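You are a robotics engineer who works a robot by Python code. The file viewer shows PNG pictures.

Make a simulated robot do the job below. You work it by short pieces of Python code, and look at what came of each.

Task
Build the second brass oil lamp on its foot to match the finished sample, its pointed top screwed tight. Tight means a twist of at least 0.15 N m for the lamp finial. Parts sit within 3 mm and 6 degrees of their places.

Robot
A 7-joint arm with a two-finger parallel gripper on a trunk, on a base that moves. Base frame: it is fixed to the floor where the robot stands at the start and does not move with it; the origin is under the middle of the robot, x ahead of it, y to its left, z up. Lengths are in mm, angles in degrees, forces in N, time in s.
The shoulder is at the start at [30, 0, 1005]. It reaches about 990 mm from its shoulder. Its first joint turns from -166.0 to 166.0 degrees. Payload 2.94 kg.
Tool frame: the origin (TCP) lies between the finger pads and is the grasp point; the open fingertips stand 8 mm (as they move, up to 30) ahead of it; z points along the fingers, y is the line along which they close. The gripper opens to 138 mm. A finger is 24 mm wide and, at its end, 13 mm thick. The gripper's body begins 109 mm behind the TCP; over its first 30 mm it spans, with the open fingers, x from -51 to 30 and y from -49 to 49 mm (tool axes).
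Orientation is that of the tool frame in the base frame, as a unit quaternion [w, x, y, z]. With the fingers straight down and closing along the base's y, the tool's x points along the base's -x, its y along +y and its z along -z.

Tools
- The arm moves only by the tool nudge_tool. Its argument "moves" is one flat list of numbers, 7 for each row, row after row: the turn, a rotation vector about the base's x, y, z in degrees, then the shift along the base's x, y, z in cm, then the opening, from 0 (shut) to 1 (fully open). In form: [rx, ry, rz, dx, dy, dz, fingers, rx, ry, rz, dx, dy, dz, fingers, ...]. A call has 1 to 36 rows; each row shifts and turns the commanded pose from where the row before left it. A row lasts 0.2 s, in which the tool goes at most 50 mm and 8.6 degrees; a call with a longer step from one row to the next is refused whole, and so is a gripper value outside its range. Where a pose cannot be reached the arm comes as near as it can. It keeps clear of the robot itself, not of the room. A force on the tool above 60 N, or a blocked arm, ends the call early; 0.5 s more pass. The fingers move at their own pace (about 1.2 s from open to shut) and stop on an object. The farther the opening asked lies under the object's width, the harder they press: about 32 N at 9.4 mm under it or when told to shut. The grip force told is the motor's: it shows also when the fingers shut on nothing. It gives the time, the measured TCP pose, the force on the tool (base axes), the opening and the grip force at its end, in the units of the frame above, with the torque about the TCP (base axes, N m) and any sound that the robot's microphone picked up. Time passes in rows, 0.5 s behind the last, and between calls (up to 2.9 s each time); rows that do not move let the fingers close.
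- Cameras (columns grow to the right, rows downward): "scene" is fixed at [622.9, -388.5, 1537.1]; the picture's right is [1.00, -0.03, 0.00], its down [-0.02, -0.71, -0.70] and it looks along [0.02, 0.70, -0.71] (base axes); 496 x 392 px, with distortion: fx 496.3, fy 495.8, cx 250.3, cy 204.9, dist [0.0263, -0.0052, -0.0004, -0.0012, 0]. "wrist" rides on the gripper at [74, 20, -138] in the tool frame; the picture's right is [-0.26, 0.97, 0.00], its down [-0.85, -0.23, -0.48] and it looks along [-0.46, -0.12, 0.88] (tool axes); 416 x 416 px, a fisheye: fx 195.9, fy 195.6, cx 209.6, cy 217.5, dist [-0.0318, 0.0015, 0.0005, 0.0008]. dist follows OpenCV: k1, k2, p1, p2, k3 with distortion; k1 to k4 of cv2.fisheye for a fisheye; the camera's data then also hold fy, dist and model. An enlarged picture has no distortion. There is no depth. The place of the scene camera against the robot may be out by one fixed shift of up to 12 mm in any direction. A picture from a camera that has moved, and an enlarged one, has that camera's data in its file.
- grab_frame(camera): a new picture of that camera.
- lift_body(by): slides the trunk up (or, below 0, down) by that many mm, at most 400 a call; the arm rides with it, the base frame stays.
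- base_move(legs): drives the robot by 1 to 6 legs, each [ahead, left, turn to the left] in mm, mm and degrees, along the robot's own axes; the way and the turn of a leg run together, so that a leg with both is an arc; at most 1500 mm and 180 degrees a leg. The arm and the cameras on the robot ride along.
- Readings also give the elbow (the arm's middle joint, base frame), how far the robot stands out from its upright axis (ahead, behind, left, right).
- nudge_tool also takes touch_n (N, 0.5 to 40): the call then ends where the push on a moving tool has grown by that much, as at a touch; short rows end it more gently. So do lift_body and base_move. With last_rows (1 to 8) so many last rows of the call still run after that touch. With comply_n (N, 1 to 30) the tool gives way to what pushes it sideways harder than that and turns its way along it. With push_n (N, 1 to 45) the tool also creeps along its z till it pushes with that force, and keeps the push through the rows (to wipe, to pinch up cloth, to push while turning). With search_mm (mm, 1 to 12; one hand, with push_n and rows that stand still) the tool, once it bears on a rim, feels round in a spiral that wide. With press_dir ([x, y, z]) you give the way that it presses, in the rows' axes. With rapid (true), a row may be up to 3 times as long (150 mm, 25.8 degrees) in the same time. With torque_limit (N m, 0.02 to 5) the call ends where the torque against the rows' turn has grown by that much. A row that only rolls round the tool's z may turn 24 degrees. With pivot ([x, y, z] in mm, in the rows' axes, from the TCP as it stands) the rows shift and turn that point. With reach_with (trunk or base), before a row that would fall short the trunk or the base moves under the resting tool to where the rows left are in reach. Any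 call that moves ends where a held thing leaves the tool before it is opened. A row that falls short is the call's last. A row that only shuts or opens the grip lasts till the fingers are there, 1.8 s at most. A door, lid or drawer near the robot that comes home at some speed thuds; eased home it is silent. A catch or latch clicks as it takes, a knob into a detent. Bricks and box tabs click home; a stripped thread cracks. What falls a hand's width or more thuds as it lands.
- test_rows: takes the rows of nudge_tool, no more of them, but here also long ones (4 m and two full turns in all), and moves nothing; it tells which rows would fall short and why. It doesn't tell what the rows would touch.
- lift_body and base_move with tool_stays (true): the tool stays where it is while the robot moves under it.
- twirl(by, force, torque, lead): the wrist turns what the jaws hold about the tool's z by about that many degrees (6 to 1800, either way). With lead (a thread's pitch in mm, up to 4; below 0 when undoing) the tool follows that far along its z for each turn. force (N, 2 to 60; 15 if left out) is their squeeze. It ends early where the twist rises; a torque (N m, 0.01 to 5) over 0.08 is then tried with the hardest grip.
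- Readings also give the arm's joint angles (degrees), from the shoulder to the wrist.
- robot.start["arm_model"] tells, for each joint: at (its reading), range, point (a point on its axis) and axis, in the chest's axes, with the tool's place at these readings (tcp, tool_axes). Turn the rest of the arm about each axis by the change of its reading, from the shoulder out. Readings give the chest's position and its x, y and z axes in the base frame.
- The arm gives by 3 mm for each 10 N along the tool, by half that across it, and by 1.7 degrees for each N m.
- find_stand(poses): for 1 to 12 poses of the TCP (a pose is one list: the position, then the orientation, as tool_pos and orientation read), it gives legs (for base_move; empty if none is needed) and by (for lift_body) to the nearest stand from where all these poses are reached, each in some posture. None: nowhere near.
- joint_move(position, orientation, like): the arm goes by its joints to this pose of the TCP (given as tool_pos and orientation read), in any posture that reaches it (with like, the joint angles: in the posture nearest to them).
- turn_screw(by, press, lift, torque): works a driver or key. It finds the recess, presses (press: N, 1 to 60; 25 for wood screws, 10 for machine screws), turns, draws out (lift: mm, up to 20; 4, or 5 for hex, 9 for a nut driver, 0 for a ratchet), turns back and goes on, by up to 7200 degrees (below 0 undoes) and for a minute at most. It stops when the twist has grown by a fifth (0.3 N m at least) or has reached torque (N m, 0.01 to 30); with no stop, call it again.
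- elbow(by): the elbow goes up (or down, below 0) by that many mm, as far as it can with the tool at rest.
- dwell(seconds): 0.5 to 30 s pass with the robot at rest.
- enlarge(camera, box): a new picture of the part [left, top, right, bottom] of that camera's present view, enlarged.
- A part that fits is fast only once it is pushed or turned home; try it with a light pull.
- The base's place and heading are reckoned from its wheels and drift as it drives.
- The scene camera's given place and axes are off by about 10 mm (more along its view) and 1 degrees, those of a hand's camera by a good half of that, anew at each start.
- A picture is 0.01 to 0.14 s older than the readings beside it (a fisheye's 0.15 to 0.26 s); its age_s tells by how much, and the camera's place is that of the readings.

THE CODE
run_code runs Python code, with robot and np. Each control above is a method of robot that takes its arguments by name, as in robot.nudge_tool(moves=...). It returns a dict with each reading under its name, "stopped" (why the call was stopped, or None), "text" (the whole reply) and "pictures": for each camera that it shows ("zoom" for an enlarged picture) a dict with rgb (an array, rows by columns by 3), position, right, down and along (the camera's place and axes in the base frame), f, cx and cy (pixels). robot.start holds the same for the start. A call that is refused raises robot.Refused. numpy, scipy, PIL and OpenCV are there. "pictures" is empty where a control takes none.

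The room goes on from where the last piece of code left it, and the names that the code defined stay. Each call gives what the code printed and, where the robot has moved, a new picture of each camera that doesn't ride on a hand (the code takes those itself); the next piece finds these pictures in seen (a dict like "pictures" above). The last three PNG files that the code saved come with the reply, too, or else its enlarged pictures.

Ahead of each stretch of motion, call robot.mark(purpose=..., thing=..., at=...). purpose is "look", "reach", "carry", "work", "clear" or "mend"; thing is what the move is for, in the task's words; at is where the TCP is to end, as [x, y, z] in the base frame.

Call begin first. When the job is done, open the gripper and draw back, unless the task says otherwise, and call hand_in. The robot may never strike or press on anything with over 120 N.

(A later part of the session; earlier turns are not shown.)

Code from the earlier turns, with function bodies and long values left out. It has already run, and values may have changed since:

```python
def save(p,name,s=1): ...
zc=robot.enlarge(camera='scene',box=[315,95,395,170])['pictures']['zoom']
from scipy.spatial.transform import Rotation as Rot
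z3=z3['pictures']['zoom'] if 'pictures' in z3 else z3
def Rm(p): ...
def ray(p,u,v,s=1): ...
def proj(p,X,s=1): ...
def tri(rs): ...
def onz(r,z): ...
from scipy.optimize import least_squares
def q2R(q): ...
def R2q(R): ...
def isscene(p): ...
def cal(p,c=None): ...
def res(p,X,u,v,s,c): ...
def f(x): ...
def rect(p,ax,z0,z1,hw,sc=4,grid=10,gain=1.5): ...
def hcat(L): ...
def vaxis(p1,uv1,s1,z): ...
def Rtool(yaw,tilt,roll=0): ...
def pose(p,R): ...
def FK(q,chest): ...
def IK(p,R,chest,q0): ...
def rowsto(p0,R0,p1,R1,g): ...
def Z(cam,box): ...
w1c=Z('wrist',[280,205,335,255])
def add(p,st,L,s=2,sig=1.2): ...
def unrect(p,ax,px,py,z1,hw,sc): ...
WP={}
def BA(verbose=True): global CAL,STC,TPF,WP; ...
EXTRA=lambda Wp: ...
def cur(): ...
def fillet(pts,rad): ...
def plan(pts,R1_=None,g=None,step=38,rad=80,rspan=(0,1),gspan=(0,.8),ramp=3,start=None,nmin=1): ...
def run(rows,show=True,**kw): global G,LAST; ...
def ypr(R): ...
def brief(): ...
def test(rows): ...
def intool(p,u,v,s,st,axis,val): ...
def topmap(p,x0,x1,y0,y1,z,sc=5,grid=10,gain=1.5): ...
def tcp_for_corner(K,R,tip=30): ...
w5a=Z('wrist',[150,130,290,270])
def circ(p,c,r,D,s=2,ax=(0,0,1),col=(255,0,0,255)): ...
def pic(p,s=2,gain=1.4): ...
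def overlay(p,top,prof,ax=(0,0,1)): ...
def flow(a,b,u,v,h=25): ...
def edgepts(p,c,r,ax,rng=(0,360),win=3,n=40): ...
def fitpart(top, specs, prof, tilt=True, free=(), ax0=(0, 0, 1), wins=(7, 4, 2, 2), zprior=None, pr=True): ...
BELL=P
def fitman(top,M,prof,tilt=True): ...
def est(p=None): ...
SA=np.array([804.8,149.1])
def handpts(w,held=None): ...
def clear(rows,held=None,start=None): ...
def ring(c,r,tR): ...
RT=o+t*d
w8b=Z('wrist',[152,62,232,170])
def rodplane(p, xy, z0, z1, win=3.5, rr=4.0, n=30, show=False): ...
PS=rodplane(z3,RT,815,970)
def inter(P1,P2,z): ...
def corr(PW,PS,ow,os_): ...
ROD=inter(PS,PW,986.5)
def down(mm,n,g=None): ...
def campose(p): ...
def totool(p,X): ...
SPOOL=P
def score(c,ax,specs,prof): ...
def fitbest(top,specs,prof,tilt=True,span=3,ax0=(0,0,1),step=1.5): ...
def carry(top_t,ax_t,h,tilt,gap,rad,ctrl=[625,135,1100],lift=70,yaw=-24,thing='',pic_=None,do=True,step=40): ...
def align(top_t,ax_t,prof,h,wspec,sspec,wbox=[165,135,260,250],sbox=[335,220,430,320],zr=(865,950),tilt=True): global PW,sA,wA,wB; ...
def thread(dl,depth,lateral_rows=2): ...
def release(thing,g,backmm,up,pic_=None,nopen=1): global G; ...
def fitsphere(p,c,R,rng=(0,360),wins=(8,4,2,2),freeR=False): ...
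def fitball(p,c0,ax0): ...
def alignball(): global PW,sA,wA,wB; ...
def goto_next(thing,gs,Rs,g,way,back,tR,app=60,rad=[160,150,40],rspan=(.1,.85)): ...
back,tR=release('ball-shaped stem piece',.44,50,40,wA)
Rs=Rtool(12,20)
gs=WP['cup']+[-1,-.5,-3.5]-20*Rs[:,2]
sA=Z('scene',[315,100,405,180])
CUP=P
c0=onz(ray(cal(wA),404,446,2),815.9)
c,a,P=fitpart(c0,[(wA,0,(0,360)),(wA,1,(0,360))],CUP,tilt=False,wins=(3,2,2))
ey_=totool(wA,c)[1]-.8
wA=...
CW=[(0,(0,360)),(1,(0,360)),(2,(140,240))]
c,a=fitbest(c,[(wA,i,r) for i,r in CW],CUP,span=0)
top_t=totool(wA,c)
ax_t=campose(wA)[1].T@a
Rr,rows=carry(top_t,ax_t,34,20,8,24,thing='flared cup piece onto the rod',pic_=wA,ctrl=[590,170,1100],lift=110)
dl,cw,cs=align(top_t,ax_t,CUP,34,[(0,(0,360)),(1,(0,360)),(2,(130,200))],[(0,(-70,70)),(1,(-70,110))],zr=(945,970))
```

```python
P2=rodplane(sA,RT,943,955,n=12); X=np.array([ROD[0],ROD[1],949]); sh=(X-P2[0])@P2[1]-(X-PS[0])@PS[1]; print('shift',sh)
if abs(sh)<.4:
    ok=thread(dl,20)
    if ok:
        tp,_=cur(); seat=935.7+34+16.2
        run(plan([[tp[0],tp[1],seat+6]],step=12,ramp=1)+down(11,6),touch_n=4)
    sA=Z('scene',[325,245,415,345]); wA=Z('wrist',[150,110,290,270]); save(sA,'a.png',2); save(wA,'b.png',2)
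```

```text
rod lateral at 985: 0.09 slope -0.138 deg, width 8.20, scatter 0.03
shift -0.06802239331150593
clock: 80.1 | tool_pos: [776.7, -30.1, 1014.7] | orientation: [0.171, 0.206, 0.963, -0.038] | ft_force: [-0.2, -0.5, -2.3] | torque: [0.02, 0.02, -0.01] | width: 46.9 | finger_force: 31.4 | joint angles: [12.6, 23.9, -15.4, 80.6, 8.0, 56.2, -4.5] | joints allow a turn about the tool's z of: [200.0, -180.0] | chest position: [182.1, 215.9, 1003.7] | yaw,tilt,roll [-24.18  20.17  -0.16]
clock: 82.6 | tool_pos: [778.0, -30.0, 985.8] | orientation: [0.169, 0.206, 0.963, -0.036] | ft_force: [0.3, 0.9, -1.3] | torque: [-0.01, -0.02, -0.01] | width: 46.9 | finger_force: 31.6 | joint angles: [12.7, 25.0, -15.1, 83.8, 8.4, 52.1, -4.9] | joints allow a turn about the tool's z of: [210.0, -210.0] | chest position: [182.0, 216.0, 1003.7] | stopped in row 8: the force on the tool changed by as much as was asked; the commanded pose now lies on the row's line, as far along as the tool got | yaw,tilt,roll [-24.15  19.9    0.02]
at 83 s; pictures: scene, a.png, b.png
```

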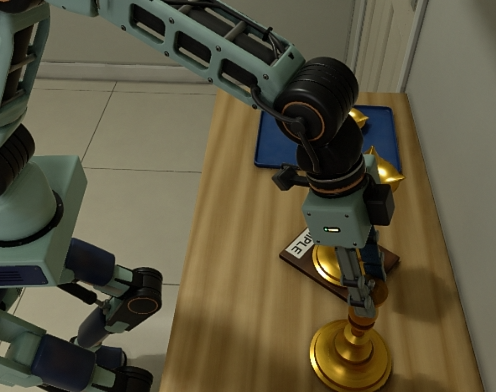

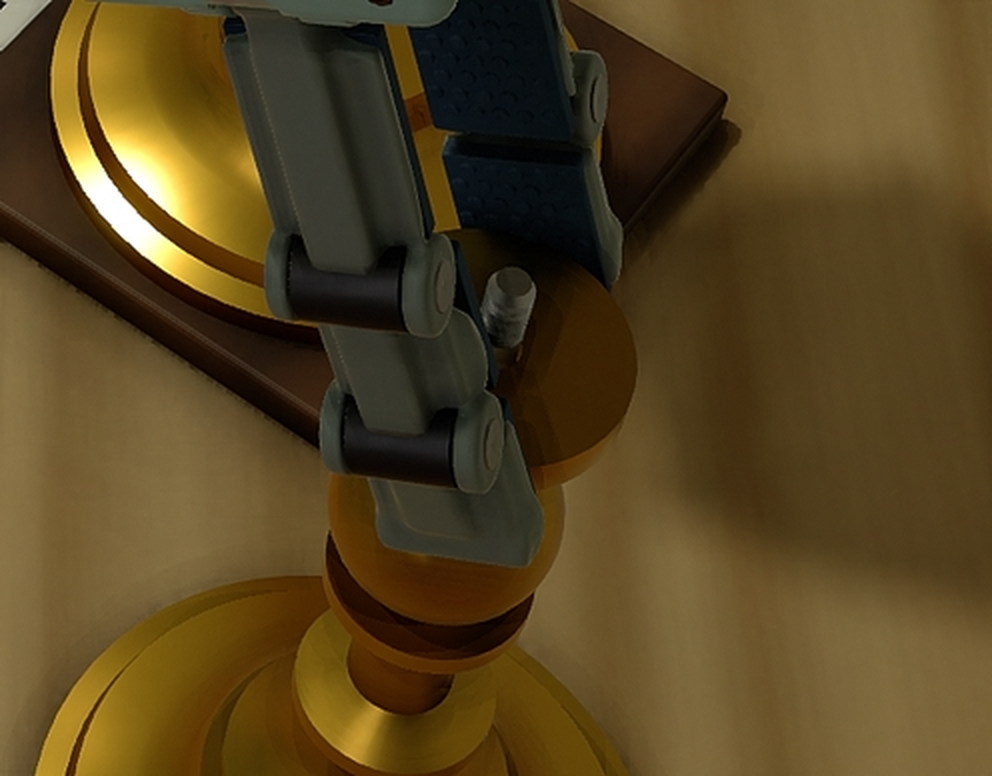

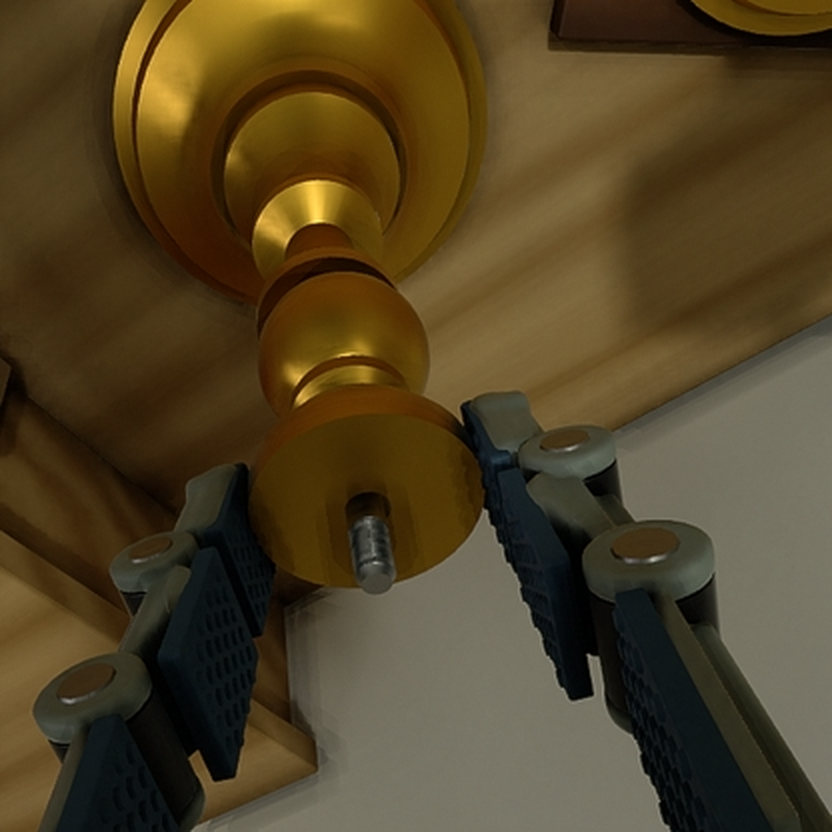

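```python
wcup=wA
dc=np.array([859.3,557.2]); 
for k in('dtipL','dtipT','dtipR','dtipX'): v=WP[k][:2]-dc; print(k,np.linalg.norm(v),np.degrees(np.arctan2(v[1],v[0])))
for k in('sd1','sd2','sd5'): v=WP[k][:2]-SA; print(k,np.linalg.norm(v),np.degrees(np.arctan2(v[1],v[0])))
arcs=[(72*k+14,72*k+58) for k in range(5)]
DISH=[[0,4.75],[14,51.5]]
c,a,P=fitpart(WP['dish'],[(zc,0,(0,360)),(w5a,0,(0,360))]+[(zc,1,r) for r in arcs]+[(w5a,1,r) for r in arcs[:1]+arcs[2:]],DISH,free=[(1,0),(1,1)],tilt=False,wins=(4,3,2)); DISH=P
overlay(zc,c,DISH).save('a.png'); overlay(w5a,c,DISH).save('b.png'); topmap(zc,780,950,480,670,790,4).save('c.png')
```

```text
dtipL 59.953060615929886 145.05841804940553
dtipT 58.9454515091005 72.32115457127824
dtipR 59.77196506973892 0.6959111418389701
dtipX 60.377937294756926 -71.81749825298625
sd1 61.389745457365706 -150.02707981951406
sd2 60.76837098819706 138.22755882243635
sd5 60.571213440041994 -79.02160430709945
top [859.41 558.31 785.36] tilt [-0.  0.] free [16.04 50.56] med 0.112 n 435
at 83 s; pictures: a.png, b.png, c.png
```

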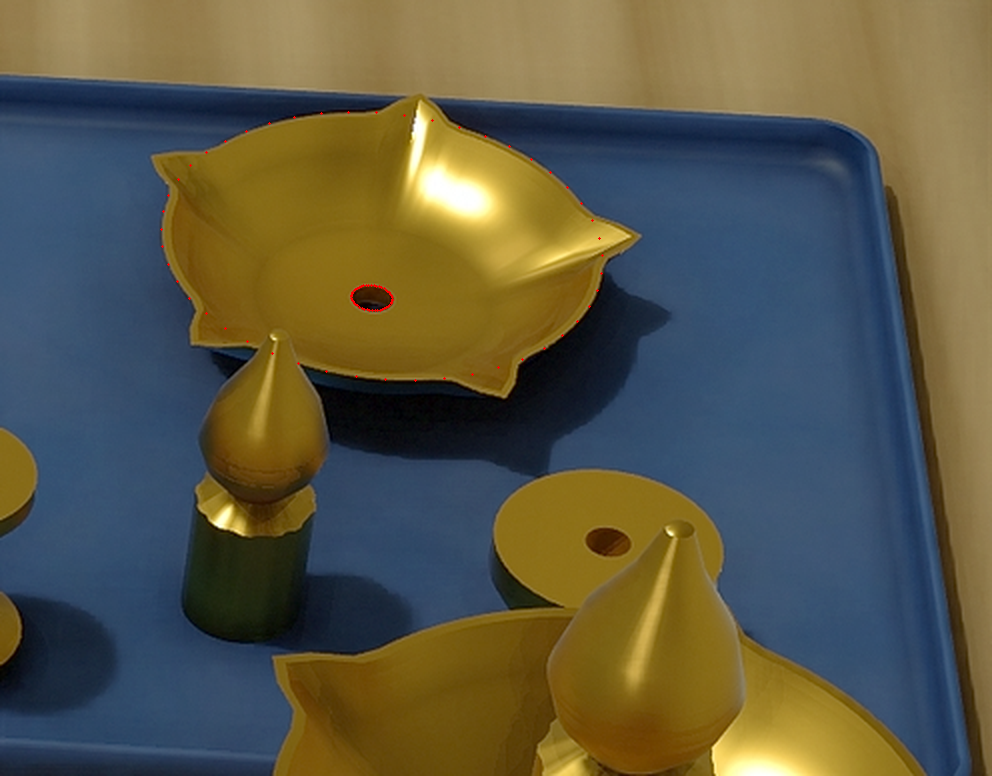

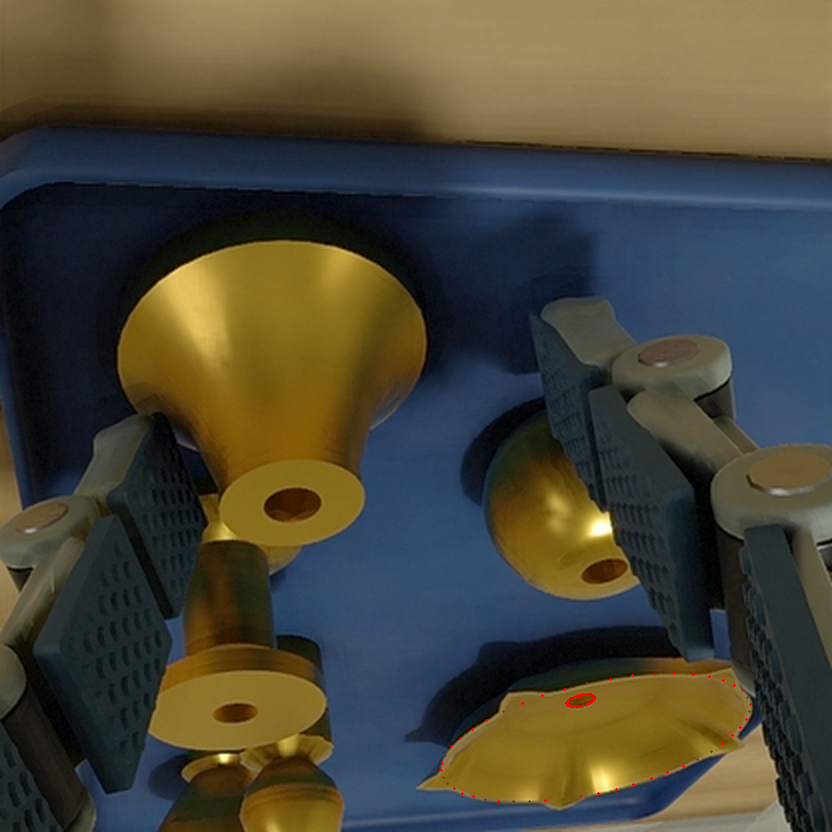

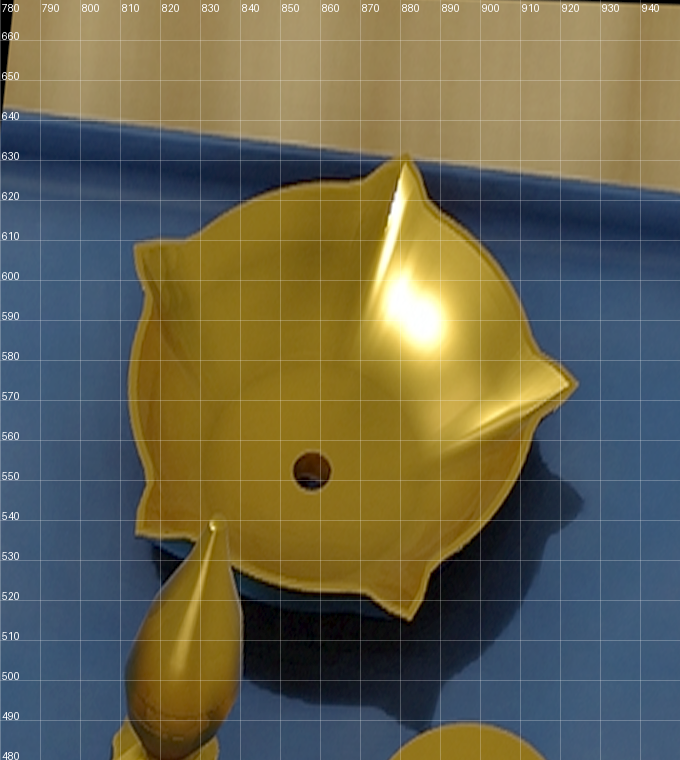

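```python
back,tR=release('flared cup piece',.5,45,45,wcup)
Rs=Rtool(36.5,20)
rimc=np.array([858,556.5,801.8])
gs=rimc-Rs@np.array([7.2,0,12])
rows=goto_next('oil dish',gs,Rs,.91,[[620,70,1030],[700,440,990]],back,tR,app=100,rad=[160,150,70])
run(rows); print(gs)
wA=Z('wrist',[115,115,315,285]); sA=Z('scene',[300,80,400,170]); save(sA,'a.png',2); save(wA,'b.png',2)
```

```text
clock: 84.2 | tool_pos: [734.6, -11.9, 1032.4] | orientation: [0.171, 0.206, 0.963, -0.036] | ft_force: [0.0, 0.3, 0.2] | torque: [0.01, 0.01, -0.01] | width: 69.0 | finger_force: 0.2 | joint angles: [10.8, 16.1, -15.9, 89.0, 5.7, 55.4, -3.3] | joints allow a turn about the tool's z of: [210.0, -180.0] | chest position: [181.7, 216.1, 1003.7] | yaw,tilt,roll [-24.14  20.12   0.06]
22 every row is in reach
clearance to sample 49.3 lowest 782.9
finial clearance 38.70278900983492
clock: 89.1 | tool_pos: [859.5, 556.9, 815.9] | orientation: [0.166, -0.307, 0.936, 0.054] | ft_force: [-0.2, 0.1, 1.2] | torque: [-0.01, -0.04, 0.0] | width: 125.2 | finger_force: 0.0 | joint angles: [-20.5, 54.1, 11.5, 62.0, -8.0, 44.8, -5.8] | joints allow a turn about the tool's z of: [210.0, -190.0] | chest position: [181.8, 216.0, 1003.8] | yaw,tilt,roll [36.31 20.1  -0.05]
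[860.14 558.08 815.54]
at 89 s; pictures: scene, a.png, b.png
```

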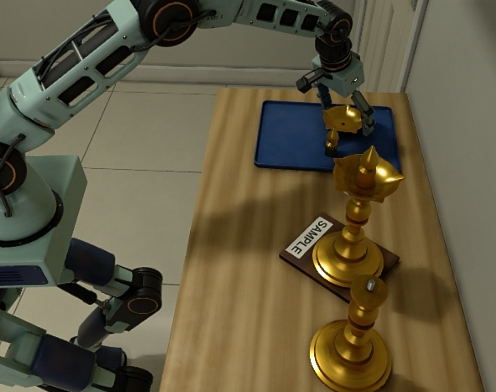

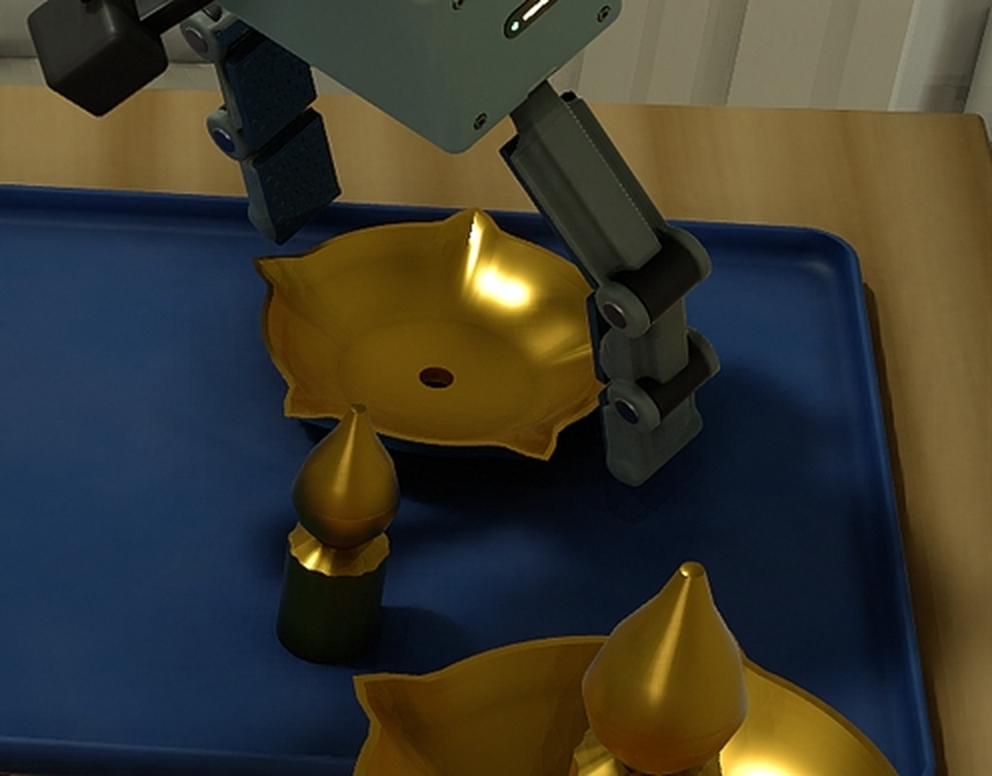

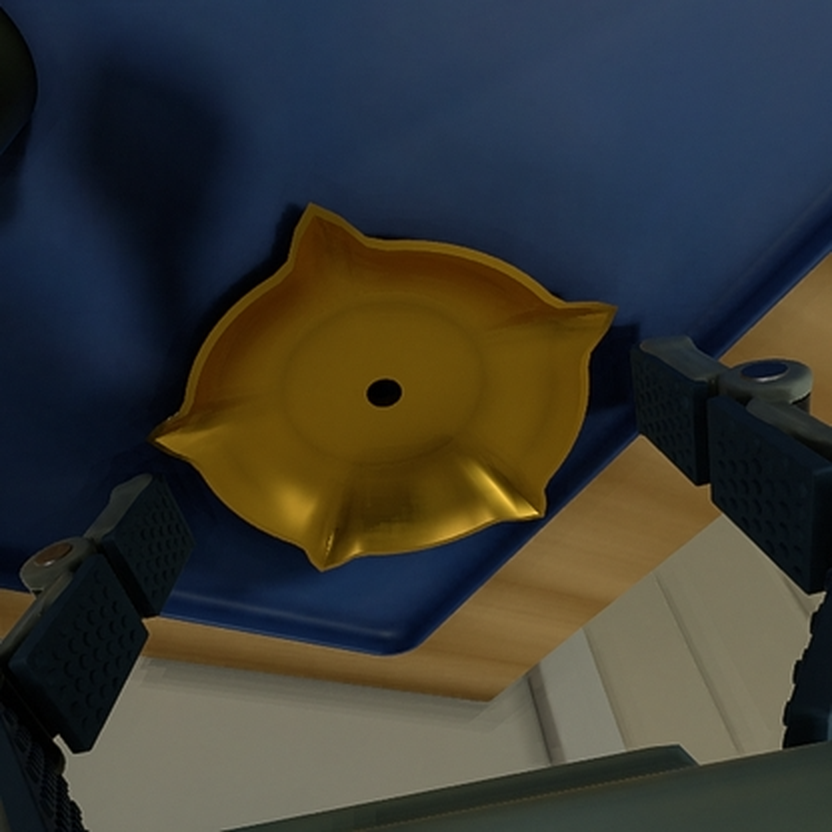

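```python
def pnp_dish(p,tips,hole,top0,rt=60.0,ht=17.0,ang0=0.6):
    q=cal(p)
    def f(x):
        R=Rot.from_rotvec([-np.radians(x[4]),np.radians(x[3]),0]).as_matrix(); r=[]
        for k,u in tips.items():
            a=np.radians(x[5]+72*k); r+=list(proj(q,x[:3]+R@[rt*np.cos(a),rt*np.sin(a),ht],2)[0]-u)
        if hole is not None: r+=list(2*(proj(q,x[:3],2)[0]-hole))
        return r
    s=least_squares(f,np.r_[top0,0,0,ang0]); print(s.x,np.abs(s.fun).max()); return s.x
x=pnp_dish(wA,{3:(310,203),2:(617,306),1:(544,517),0:(322,571),4:(149,439)},(384,393),[858,557,786])
DW=[(0,(0,360))]+[(1,r) for r in arcs]
DISH=[[0,4.75],[16.3,51.0]]
c,a,P=fitpart(x[:3],[(wA,i,r) for i,r in DW],DISH,free=[(1,0),(1,1)],tilt=False,zprior=x[2],wins=(2,2,1.5)); DISH=P
print('rim centre in tool',totool(wA,c+[0,0,P[1][0]]))
st=campose(wA); print(intool(wA,632,347,2,st,0,12),intool(wA,636,431,2,st,0,-12),intool(wA,154,477,2,st,0,12),intool(wA,194,543,2,st,0,-12))
overlay(wA,c,DISH).save('a.png')
```

```text
[855.29 554.72 784.9   -0.91  -0.65   0.79] 1.8406580605711724
top [855.61 554.63 784.9 ] tilt [-0.  0.] free [16.26 50.9 ] med 0.009 n 226
rim centre in tool [ 8.21  1.   10.3 ]
[12.  64.3 14.5] [-12.    63.79  16.53] [ 12.   -64.12  13.76] [-12.   -63.89  16.87]
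at 89 s; pictures: a.png
```

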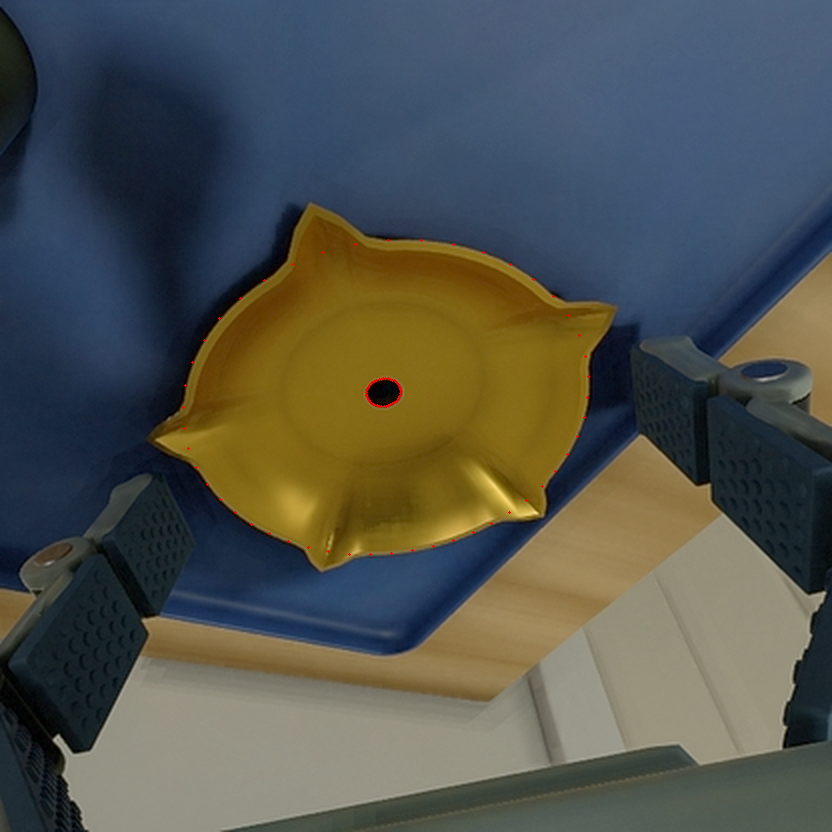

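```python
run([[0,0,0,-.06,-.05,0,.82],[0,0,0,0,0,0,0.]])
wA=Z('wrist',[135,125,295,275])
c,a=fitbest(c,[(wA,i,r) for i,r in DW],DISH,span=1.5)
top_t=totool(wA,c); ax_t=campose(wA)[1].T@a; print(top_t,ax_t)
overlay(wA,c,DISH,a).save('a.png')
```

```text
clock: 90.4 | tool_pos: [859.1, 556.9, 816.1] | orientation: [0.166, -0.307, 0.936, 0.053] | ft_force: [-0.3, -0.4, 0.2] | torque: [-0.03, -0.04, 0.0] | width: 100.2 | finger_force: 31.7 | joint angles: [-20.6, 53.9, 11.4, 62.2, -8.1, 44.7, -5.7] | joints allow a turn about the tool's z of: [210.0, -190.0] | chest position: [181.8, 216.0, 1003.7] | yaw,tilt,roll [36.29 20.06 -0.16]
score 202 top [855.72 554.88 784.19] tilt [-0.13 -0.07]
[13.6   1.04 26.57] [-0.34 -0.   -0.94]
at 90 s; pictures: scene, a.png
```

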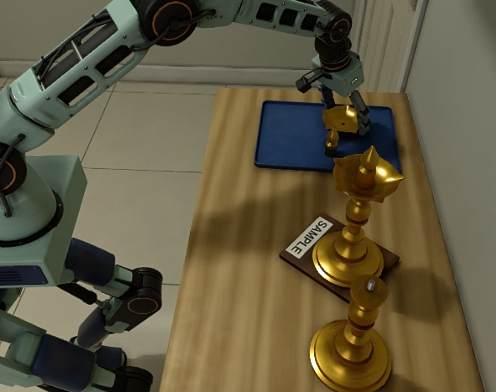

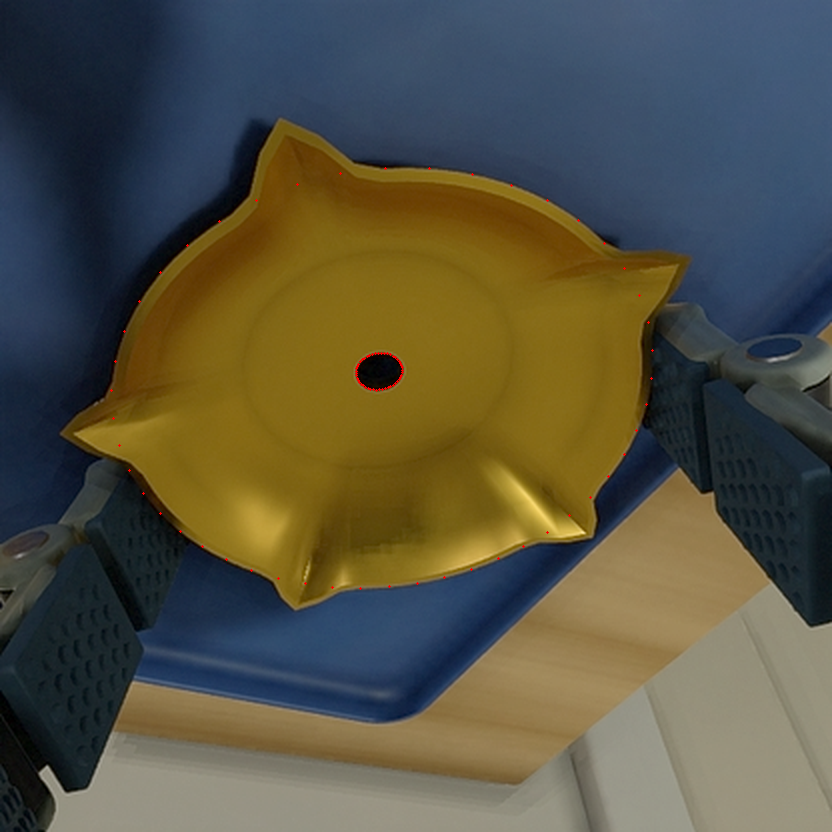

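```python
tp,tR=est(wA)
Rr,rows=carry(top_t,ax_t,4,20,9,60,thing='oil dish onto the rod',pic_=wA,ctrl=[570,170,1090],lift=135,yaw=-42.9,do=False,step=38)
p=tp.copy();R=tR.copy();m=1e9; held=np.r_[ring(tR@(top_t+17*ax_t),60,tR),ring(tR@(top_t-4*ax_t),35,tR),[top_t-4*ax_t]]
for r in rows:
    for k in range(4):
        p=p+np.array(r[3:6])*2.5; R=Rot.from_rotvec(np.array(r[:3])/4,degrees=True).as_matrix()@R
        X=p+handpts(100,held)@R.T; m=min(m,np.hypot(np.maximum(np.linalg.norm(X[:,:2]-WP['fintip'][:2],axis=1)-14,0),np.maximum(X[:,2]-856,0)).min())
print('finial clearance',m)
if m>20:
    run(rows)
    wA=Z('wrist',[135,115,295,275]); sA=Z('scene',[315,220,445,340]); save(wA,'a.png',2); save(sA,'b.png',2)
```

```text
26 every row is in reach
clearance to sample 37.9 lowest 784.4
hover [ 784.64  -35.24 1029.62] [-42.9   19.97  -0.11]
finial clearance 36.04376706148202
clock: 96.0 | tool_pos: [783.7, -34.3, 1029.0] | orientation: [0.163, 0.356, 0.918, -0.063] | ft_force: [0.1, 0.0, -1.7] | torque: [-0.03, -0.02, 0.02] | width: 100.2 | finger_force: 30.9 | joint angles: [9.1, 26.4, -17.0, 74.8, 1.0, 60.7, 19.0] | joints allow a turn about the tool's z of: [180.0, -210.0] | chest position: [182.0, 216.0, 1003.8] | yaw,tilt,roll [-42.39  20.13   0.02]
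at 96 s; pictures: scene, a.png, b.png
```

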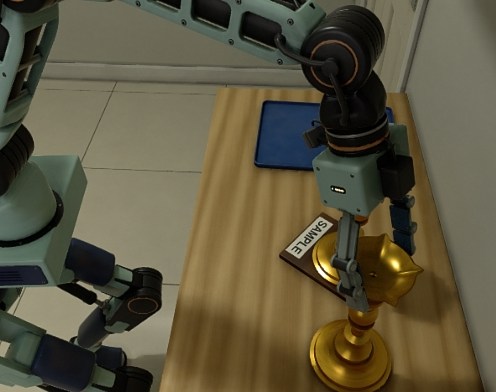

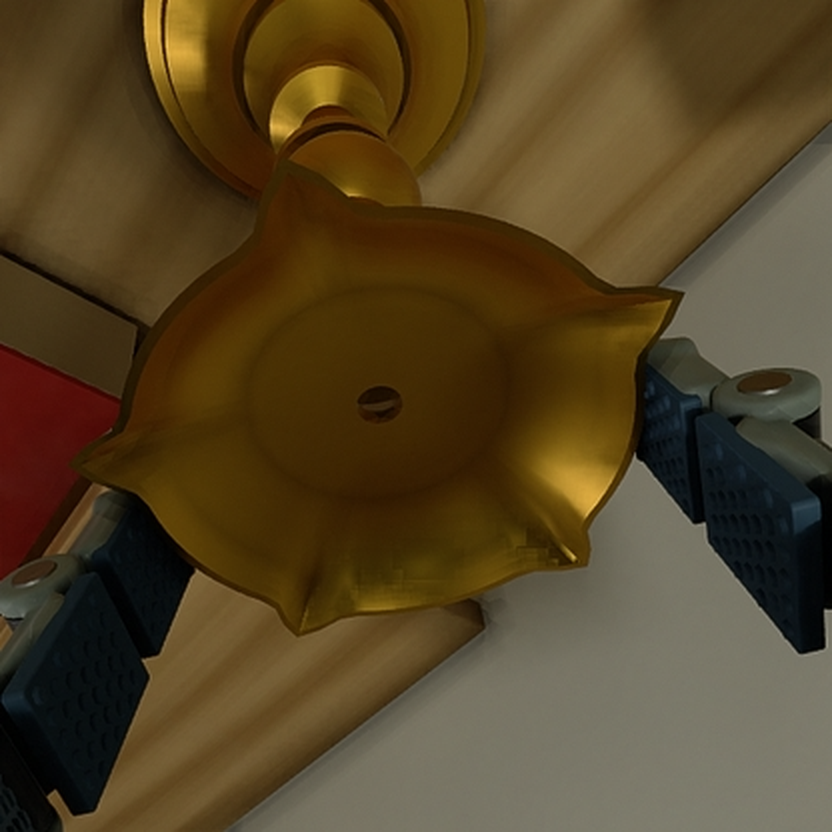

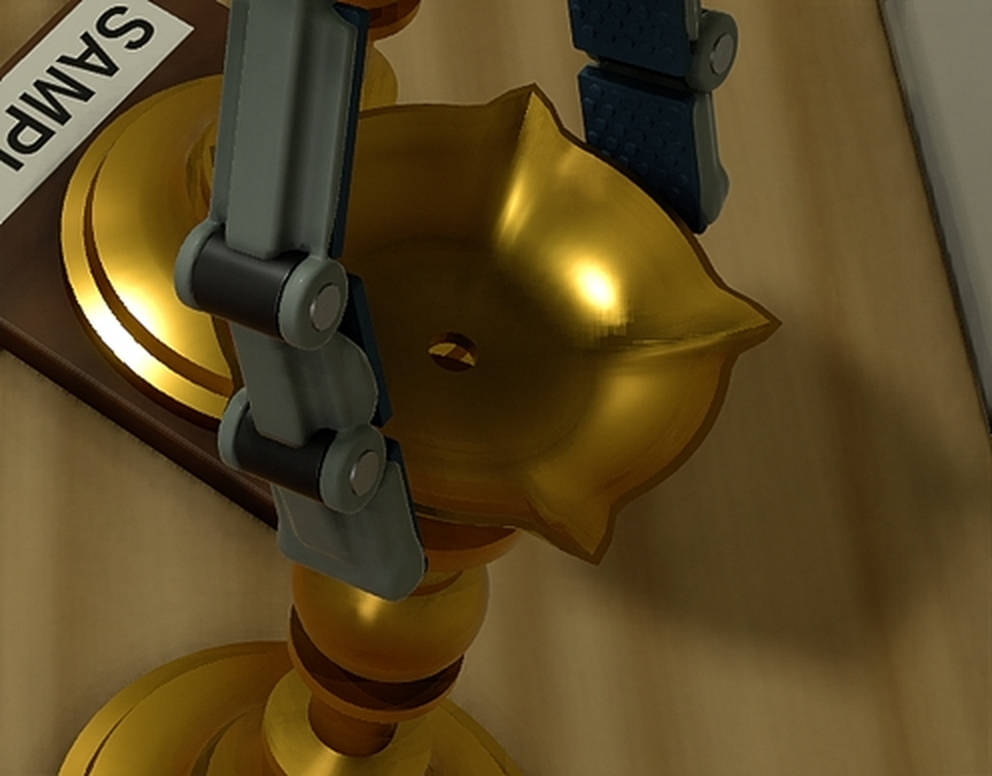

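```python
wB=Z('wrist',[150,62,240,175]); sB=Z('scene',[355,255,395,290]); wH=Z('wrist',[185,170,235,215])
tp,tR=campose(wA)
arcs2=[(72*k+14-6.3,72*k+58-6.3) for k in range(5)]
DW2=[(0,(0,360))]+[(1,r) for r in arcs2]
cw,aw=fitbest(tp+tR@top_t,[(wA,i,r) for i,r in DW2]+[(wH,0,(0,360))],DISH,span=1.5); print('in tool',totool(wA,cw))
cs,as_=fitbest(cw+[-1.5,-1,0],[(sA,0,(0,360)),(sB,0,(0,360))]+[(sA,1,r) for r in (arcs2[0],arcs2[4],(80,110),(250,270))],DISH,span=3)
FOOT=[[0,65],[6,58]]
cf,_,FP=fitpart(np.array([782,-32,781.]),[(z3,0,(-30,200)),(z3,1,(0,360)),(w8b,0,(30,330)),(w8b,1,(30,330))],FOOT,free=[(0,1),(1,0),(1,1)],tilt=False,wins=(8,5,3,2))
overlay(w8b,cf,FP).save('a.png'); overlay(sA,cs,DISH,as_).save('b.png'); save(wB,'c.png',2)
```

```text
score 182 top [782.7  -30.92 999.95] tilt [-0.21  0.11]
in tool [13.57  1.06 26.75]
score 140 top [782.56 -26.88 995.2 ] tilt [-0.66 -0.32]
top [781.97 -32.81 780.88] tilt [-0. -0.] free [64.67  8.15 56.54] med 0.122 n 122
at 96 s; pictures: a.png, b.png, c.png
```

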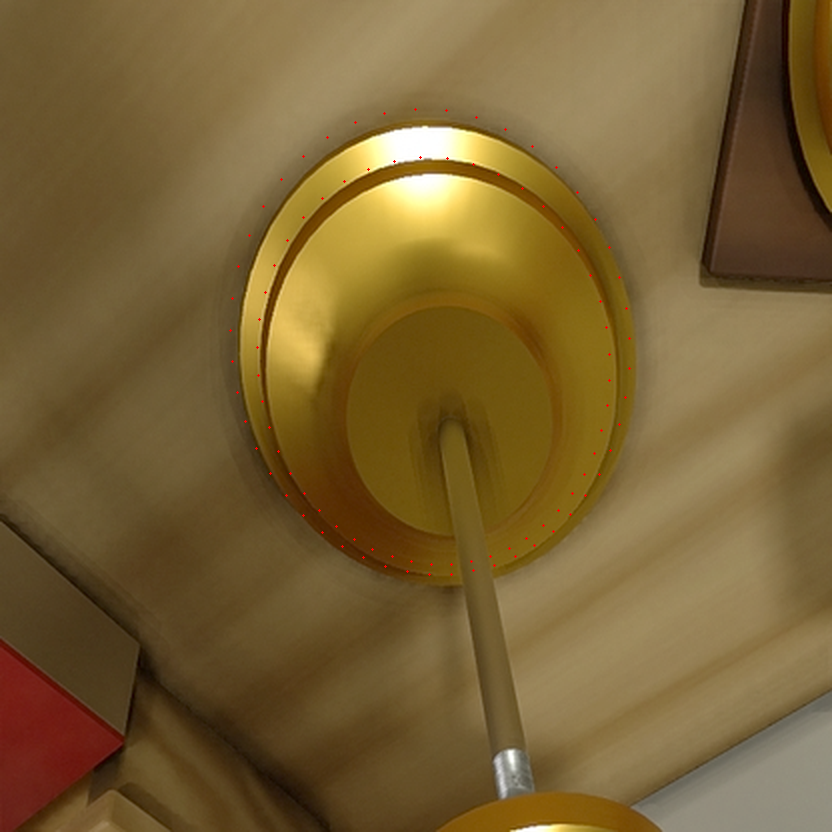

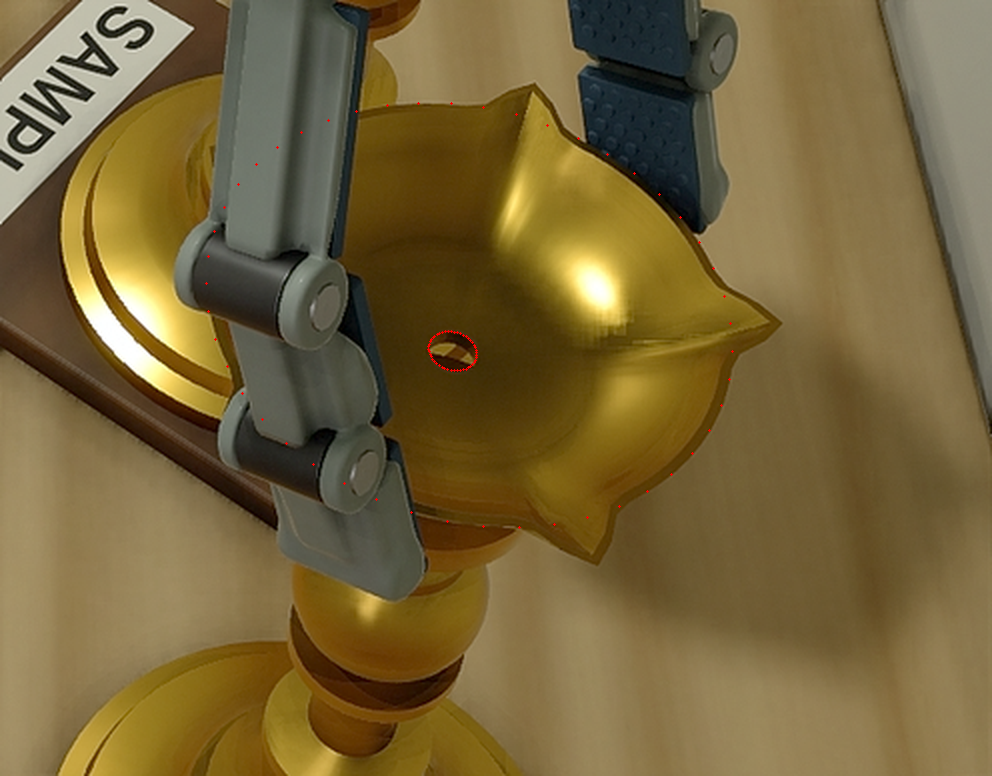

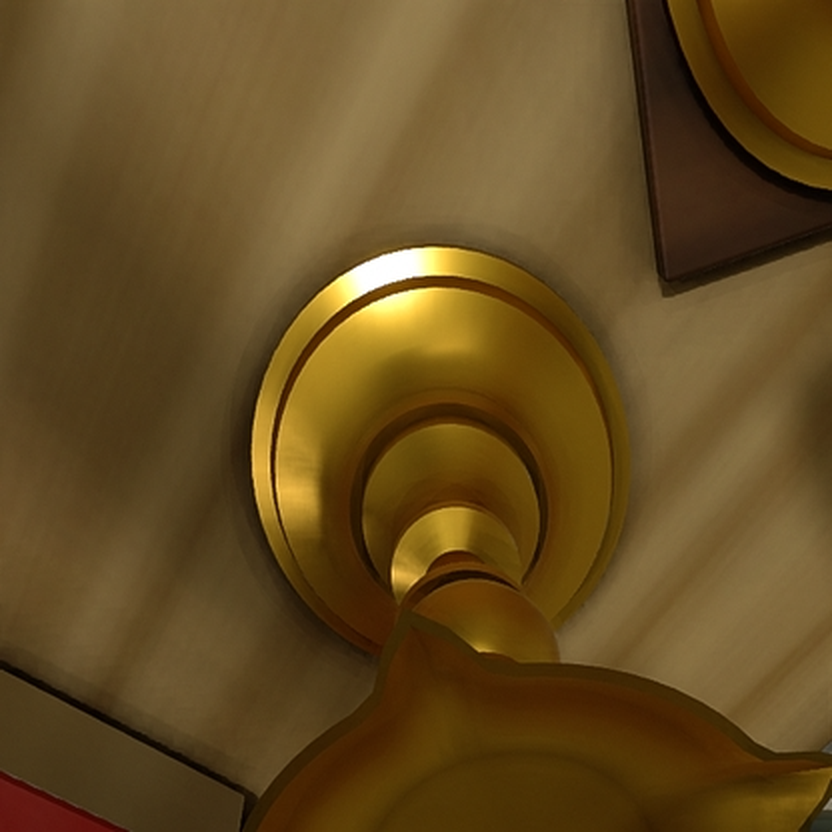

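```python
c8,_,FP=fitpart(np.array([785.5,-31.,781.]),[(w8b,0,(30,330)),(w8b,1,(30,330))],FP,free=[(0,1),(1,0),(1,1)],tilt=False,wins=(3,2,2),zprior=781)
P8=rodplane(w8b,RT,830,970); print('foot off rod plane',(c8-P8[0])@P8[1])
cf,_=fitbest([784.5,-30.5,781],[(wB,0,(20,250)),(wB,1,(20,250))],FP,tilt=False,span=3)
o=cal(wB)['position']; d=np.array([ROD[0]-o[0],ROD[1]-o[1],0]); d/=np.linalg.norm(d); e=np.array([d[1],-d[0],0])
def lat(X):
    return (np.array(X)-o)@e
cbell,_=fitbest([783,-31,851.5],[(wB,2,(50,230))],BELL,tilt=False,span=1.5)
csp,_=fitbest([783,-31,899.7],[(wB,2,(50,230))],SPOOL,tilt=False,span=1.5)
cbl,_=fitsphere(wB,[783,-31.5,917.7],21.05,rng=(0,360),wins=(3,2,2))
print('lateral: foot',lat(cf),'bell',lat(cbell),'spool',lat(csp),'ball',lat(cbl),'dish',lat(cw),e)
print('cam-implied tool',ypr(campose(wB)[1]),'reading',ypr(cur()[1]))
I,D=pic(wB)
for cc,PP in((cf,FP),(cbell,BELL[2:3]),(csp,SPOOL[2:3])):
    for dz,r in PP: circ(wB,cc+[0,0,dz],r,D)
v=o-cbl; circ(wB,cbl,21.1,D,ax=v/np.linalg.norm(v)); I.save('a.png')
print('scene off',(cs-PS[0])@PS[1])
```

```text
top [786.2  -33.59 781.  ] tilt [-0.  0.] free [64.91  8.1  56.87] med 0.025 n 79
rod lateral at 985: -1.39 slope 0.320 deg, width 7.80, scatter 0.03
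foot off rod plane 0.0929440682447621
score 65 top [783.13 -33.28 779.87] tilt [0. 0.]
score 30 top [782.13 -31.62 851.15] tilt [ 0. -0.]
score 29 top [782.07 -32.79 900.13] tilt [-0. -0.]
lateral: foot -0.40844054368455257 bell -0.6960970561355315 spool 0.09567460054374095 ball -1.026829500419287 dish -1.5728820467038864 [-0.77 -0.64  0.  ]
cam-implied tool [-42.38  20.24  -0.04] reading [-42.39  20.13   0.02]
scene off -1.2750508595353924
at 96 s; pictures: a.png
```

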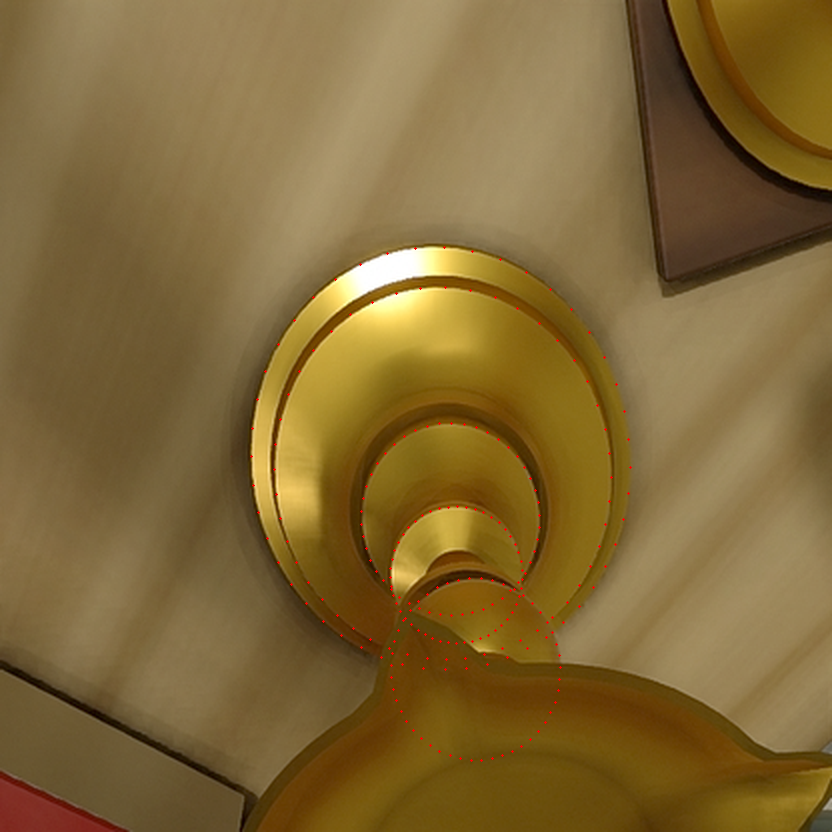

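```python
dl=np.array([.25,-2.55,0])
rows=[[0,0,0,dl[0]/20,dl[1]/20,-.15,0]]*2+down(9,4)+down(10,3)+down(8,4)
r=run(rows,touch_n=3.5)
wA=Z('wrist',[135,115,295,275]); sA=Z('scene',[315,235,445,345]); save(wA,'a.png',2); save(sA,'b.png',2)
```

```text
clock: 99.3 | tool_pos: [786.4, -36.4, 1004.2] | orientation: [0.164, 0.358, 0.917, -0.065] | ft_force: [0.1, -0.3, -0.2] | torque: [-0.05, 0.03, 0.02] | width: 100.2 | finger_force: 31.2 | joint angles: [9.0, 27.3, -17.1, 77.6, 1.1, 57.1, 19.6] | joints allow a turn about the tool's z of: [180.0, -210.0] | chest position: [181.9, 216.0, 1003.7] | stopped in row 13: the force on the tool changed by as much as was asked; the commanded pose now lies on the row's line, as far along as the tool got | yaw,tilt,roll [-42.67  20.32  -0.1 ]
at 99 s; pictures: scene, a.png, b.png
```

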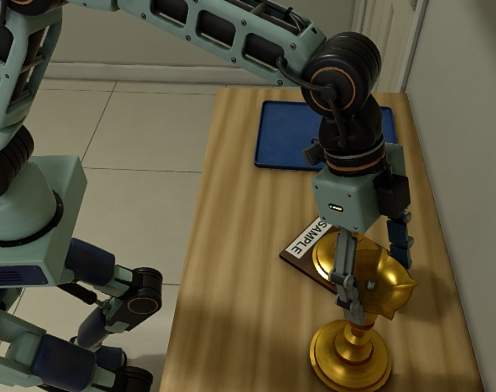

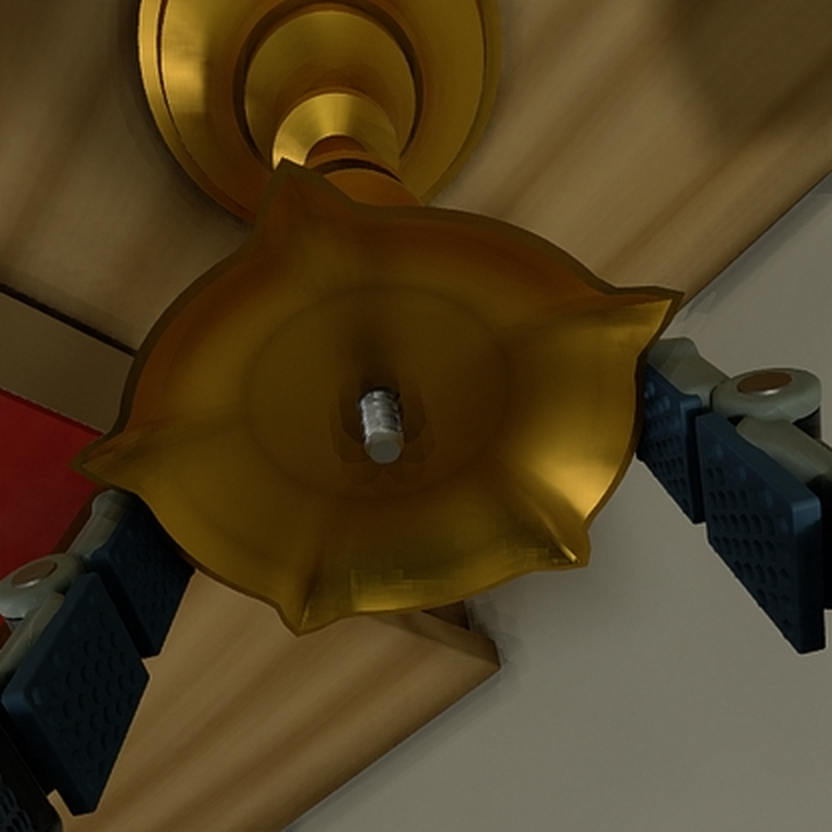

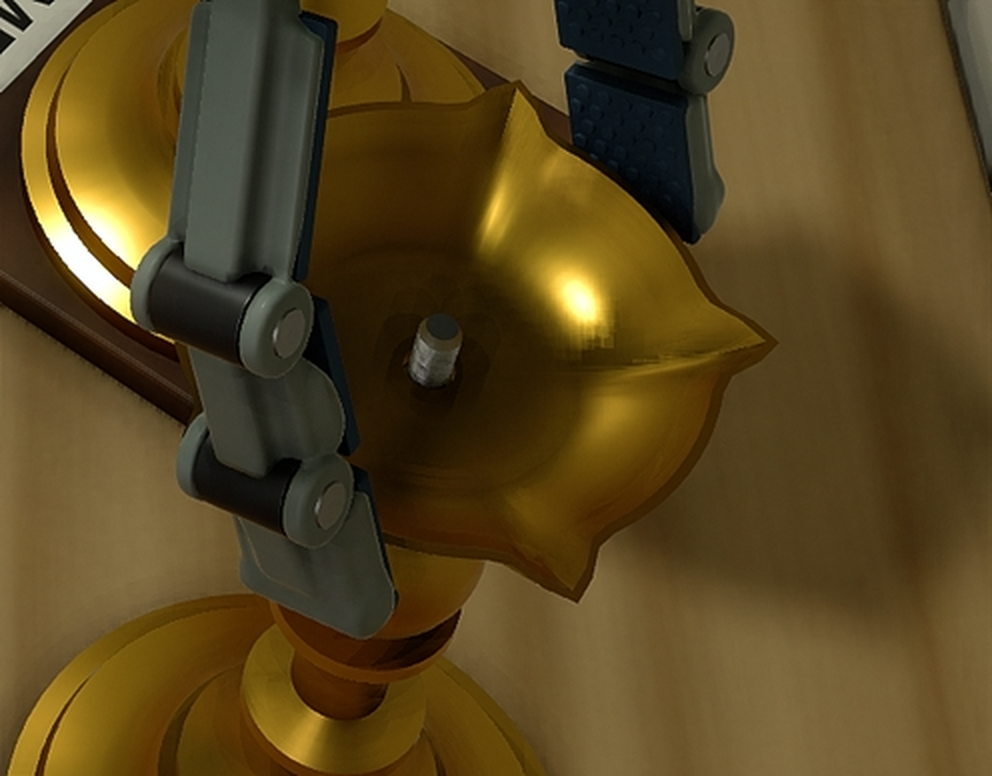

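```python
back,tR=release('oil dish',.91,25,62,wA)
Rs=Rtool(-13,0)
gs=np.array([813.2,455.2,820.5])
b2_=est(Z('wrist',[150,110,290,270]))[0]; back=(back+2*b2_)/3
robot.mark(purpose='reach',thing='lamp finial (pointed top)',at=[float(v) for v in gs])
rows=plan([[650,90,1085],[700,340,1030],gs+[0,0,125],gs],Rs,.34,rad=[110,110,55],rspan=(.1,.8),gspan=(.03,.5),start=(back,tR),step=40)
test(rows); clear(rows,start=(back,tR))
run(rows); print(gs)
wA=Z('wrist',[160,140,270,260]); sA=Z('scene',[300,100,365,165]); save(sA,'a.png',2); save(wA,'b.png',2)
```

```text
clock: 101.2 | tool_pos: [767.3, -20.0, 1065.9] | orientation: [0.164, 0.358, 0.917, -0.064] | ft_force: [-0.4, 0.4, 0.3] | torque: [0.04, -0.03, -0.02] | width: 125.7 | finger_force: 0.0 | joint angles: [7.4, 22.2, -17.5, 75.1, -0.5, 64.6, 20.6] | joints allow a turn about the tool's z of: [180.0, -200.0] | chest position: [181.8, 216.0, 1003.7] | yaw,tilt,roll [-42.65  20.28   0.  ]
21 every row is in reach
clearance to sample 41.4 lowest 790.5
clock: 105.8 | tool_pos: [812.9, 456.2, 819.8] | orientation: [-0.002, 0.114, 0.993, -0.001] | ft_force: [-0.2, -0.4, 0.2] | torque: [0.01, 0.04, 0.0] | width: 46.5 | finger_force: 0.0 | joint angles: [-20.4, 53.8, 2.4, 58.0, -2.0, 68.5, 35.8] | joints allow a turn about the tool's z of: [150.0, -230.0] | chest position: [181.8, 216.0, 1003.8] | yaw,tilt,roll [-13.1    0.26  -0.14]
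[813.2 455.2 820.5]
at 106 s; pictures: scene, a.png, b.png
```

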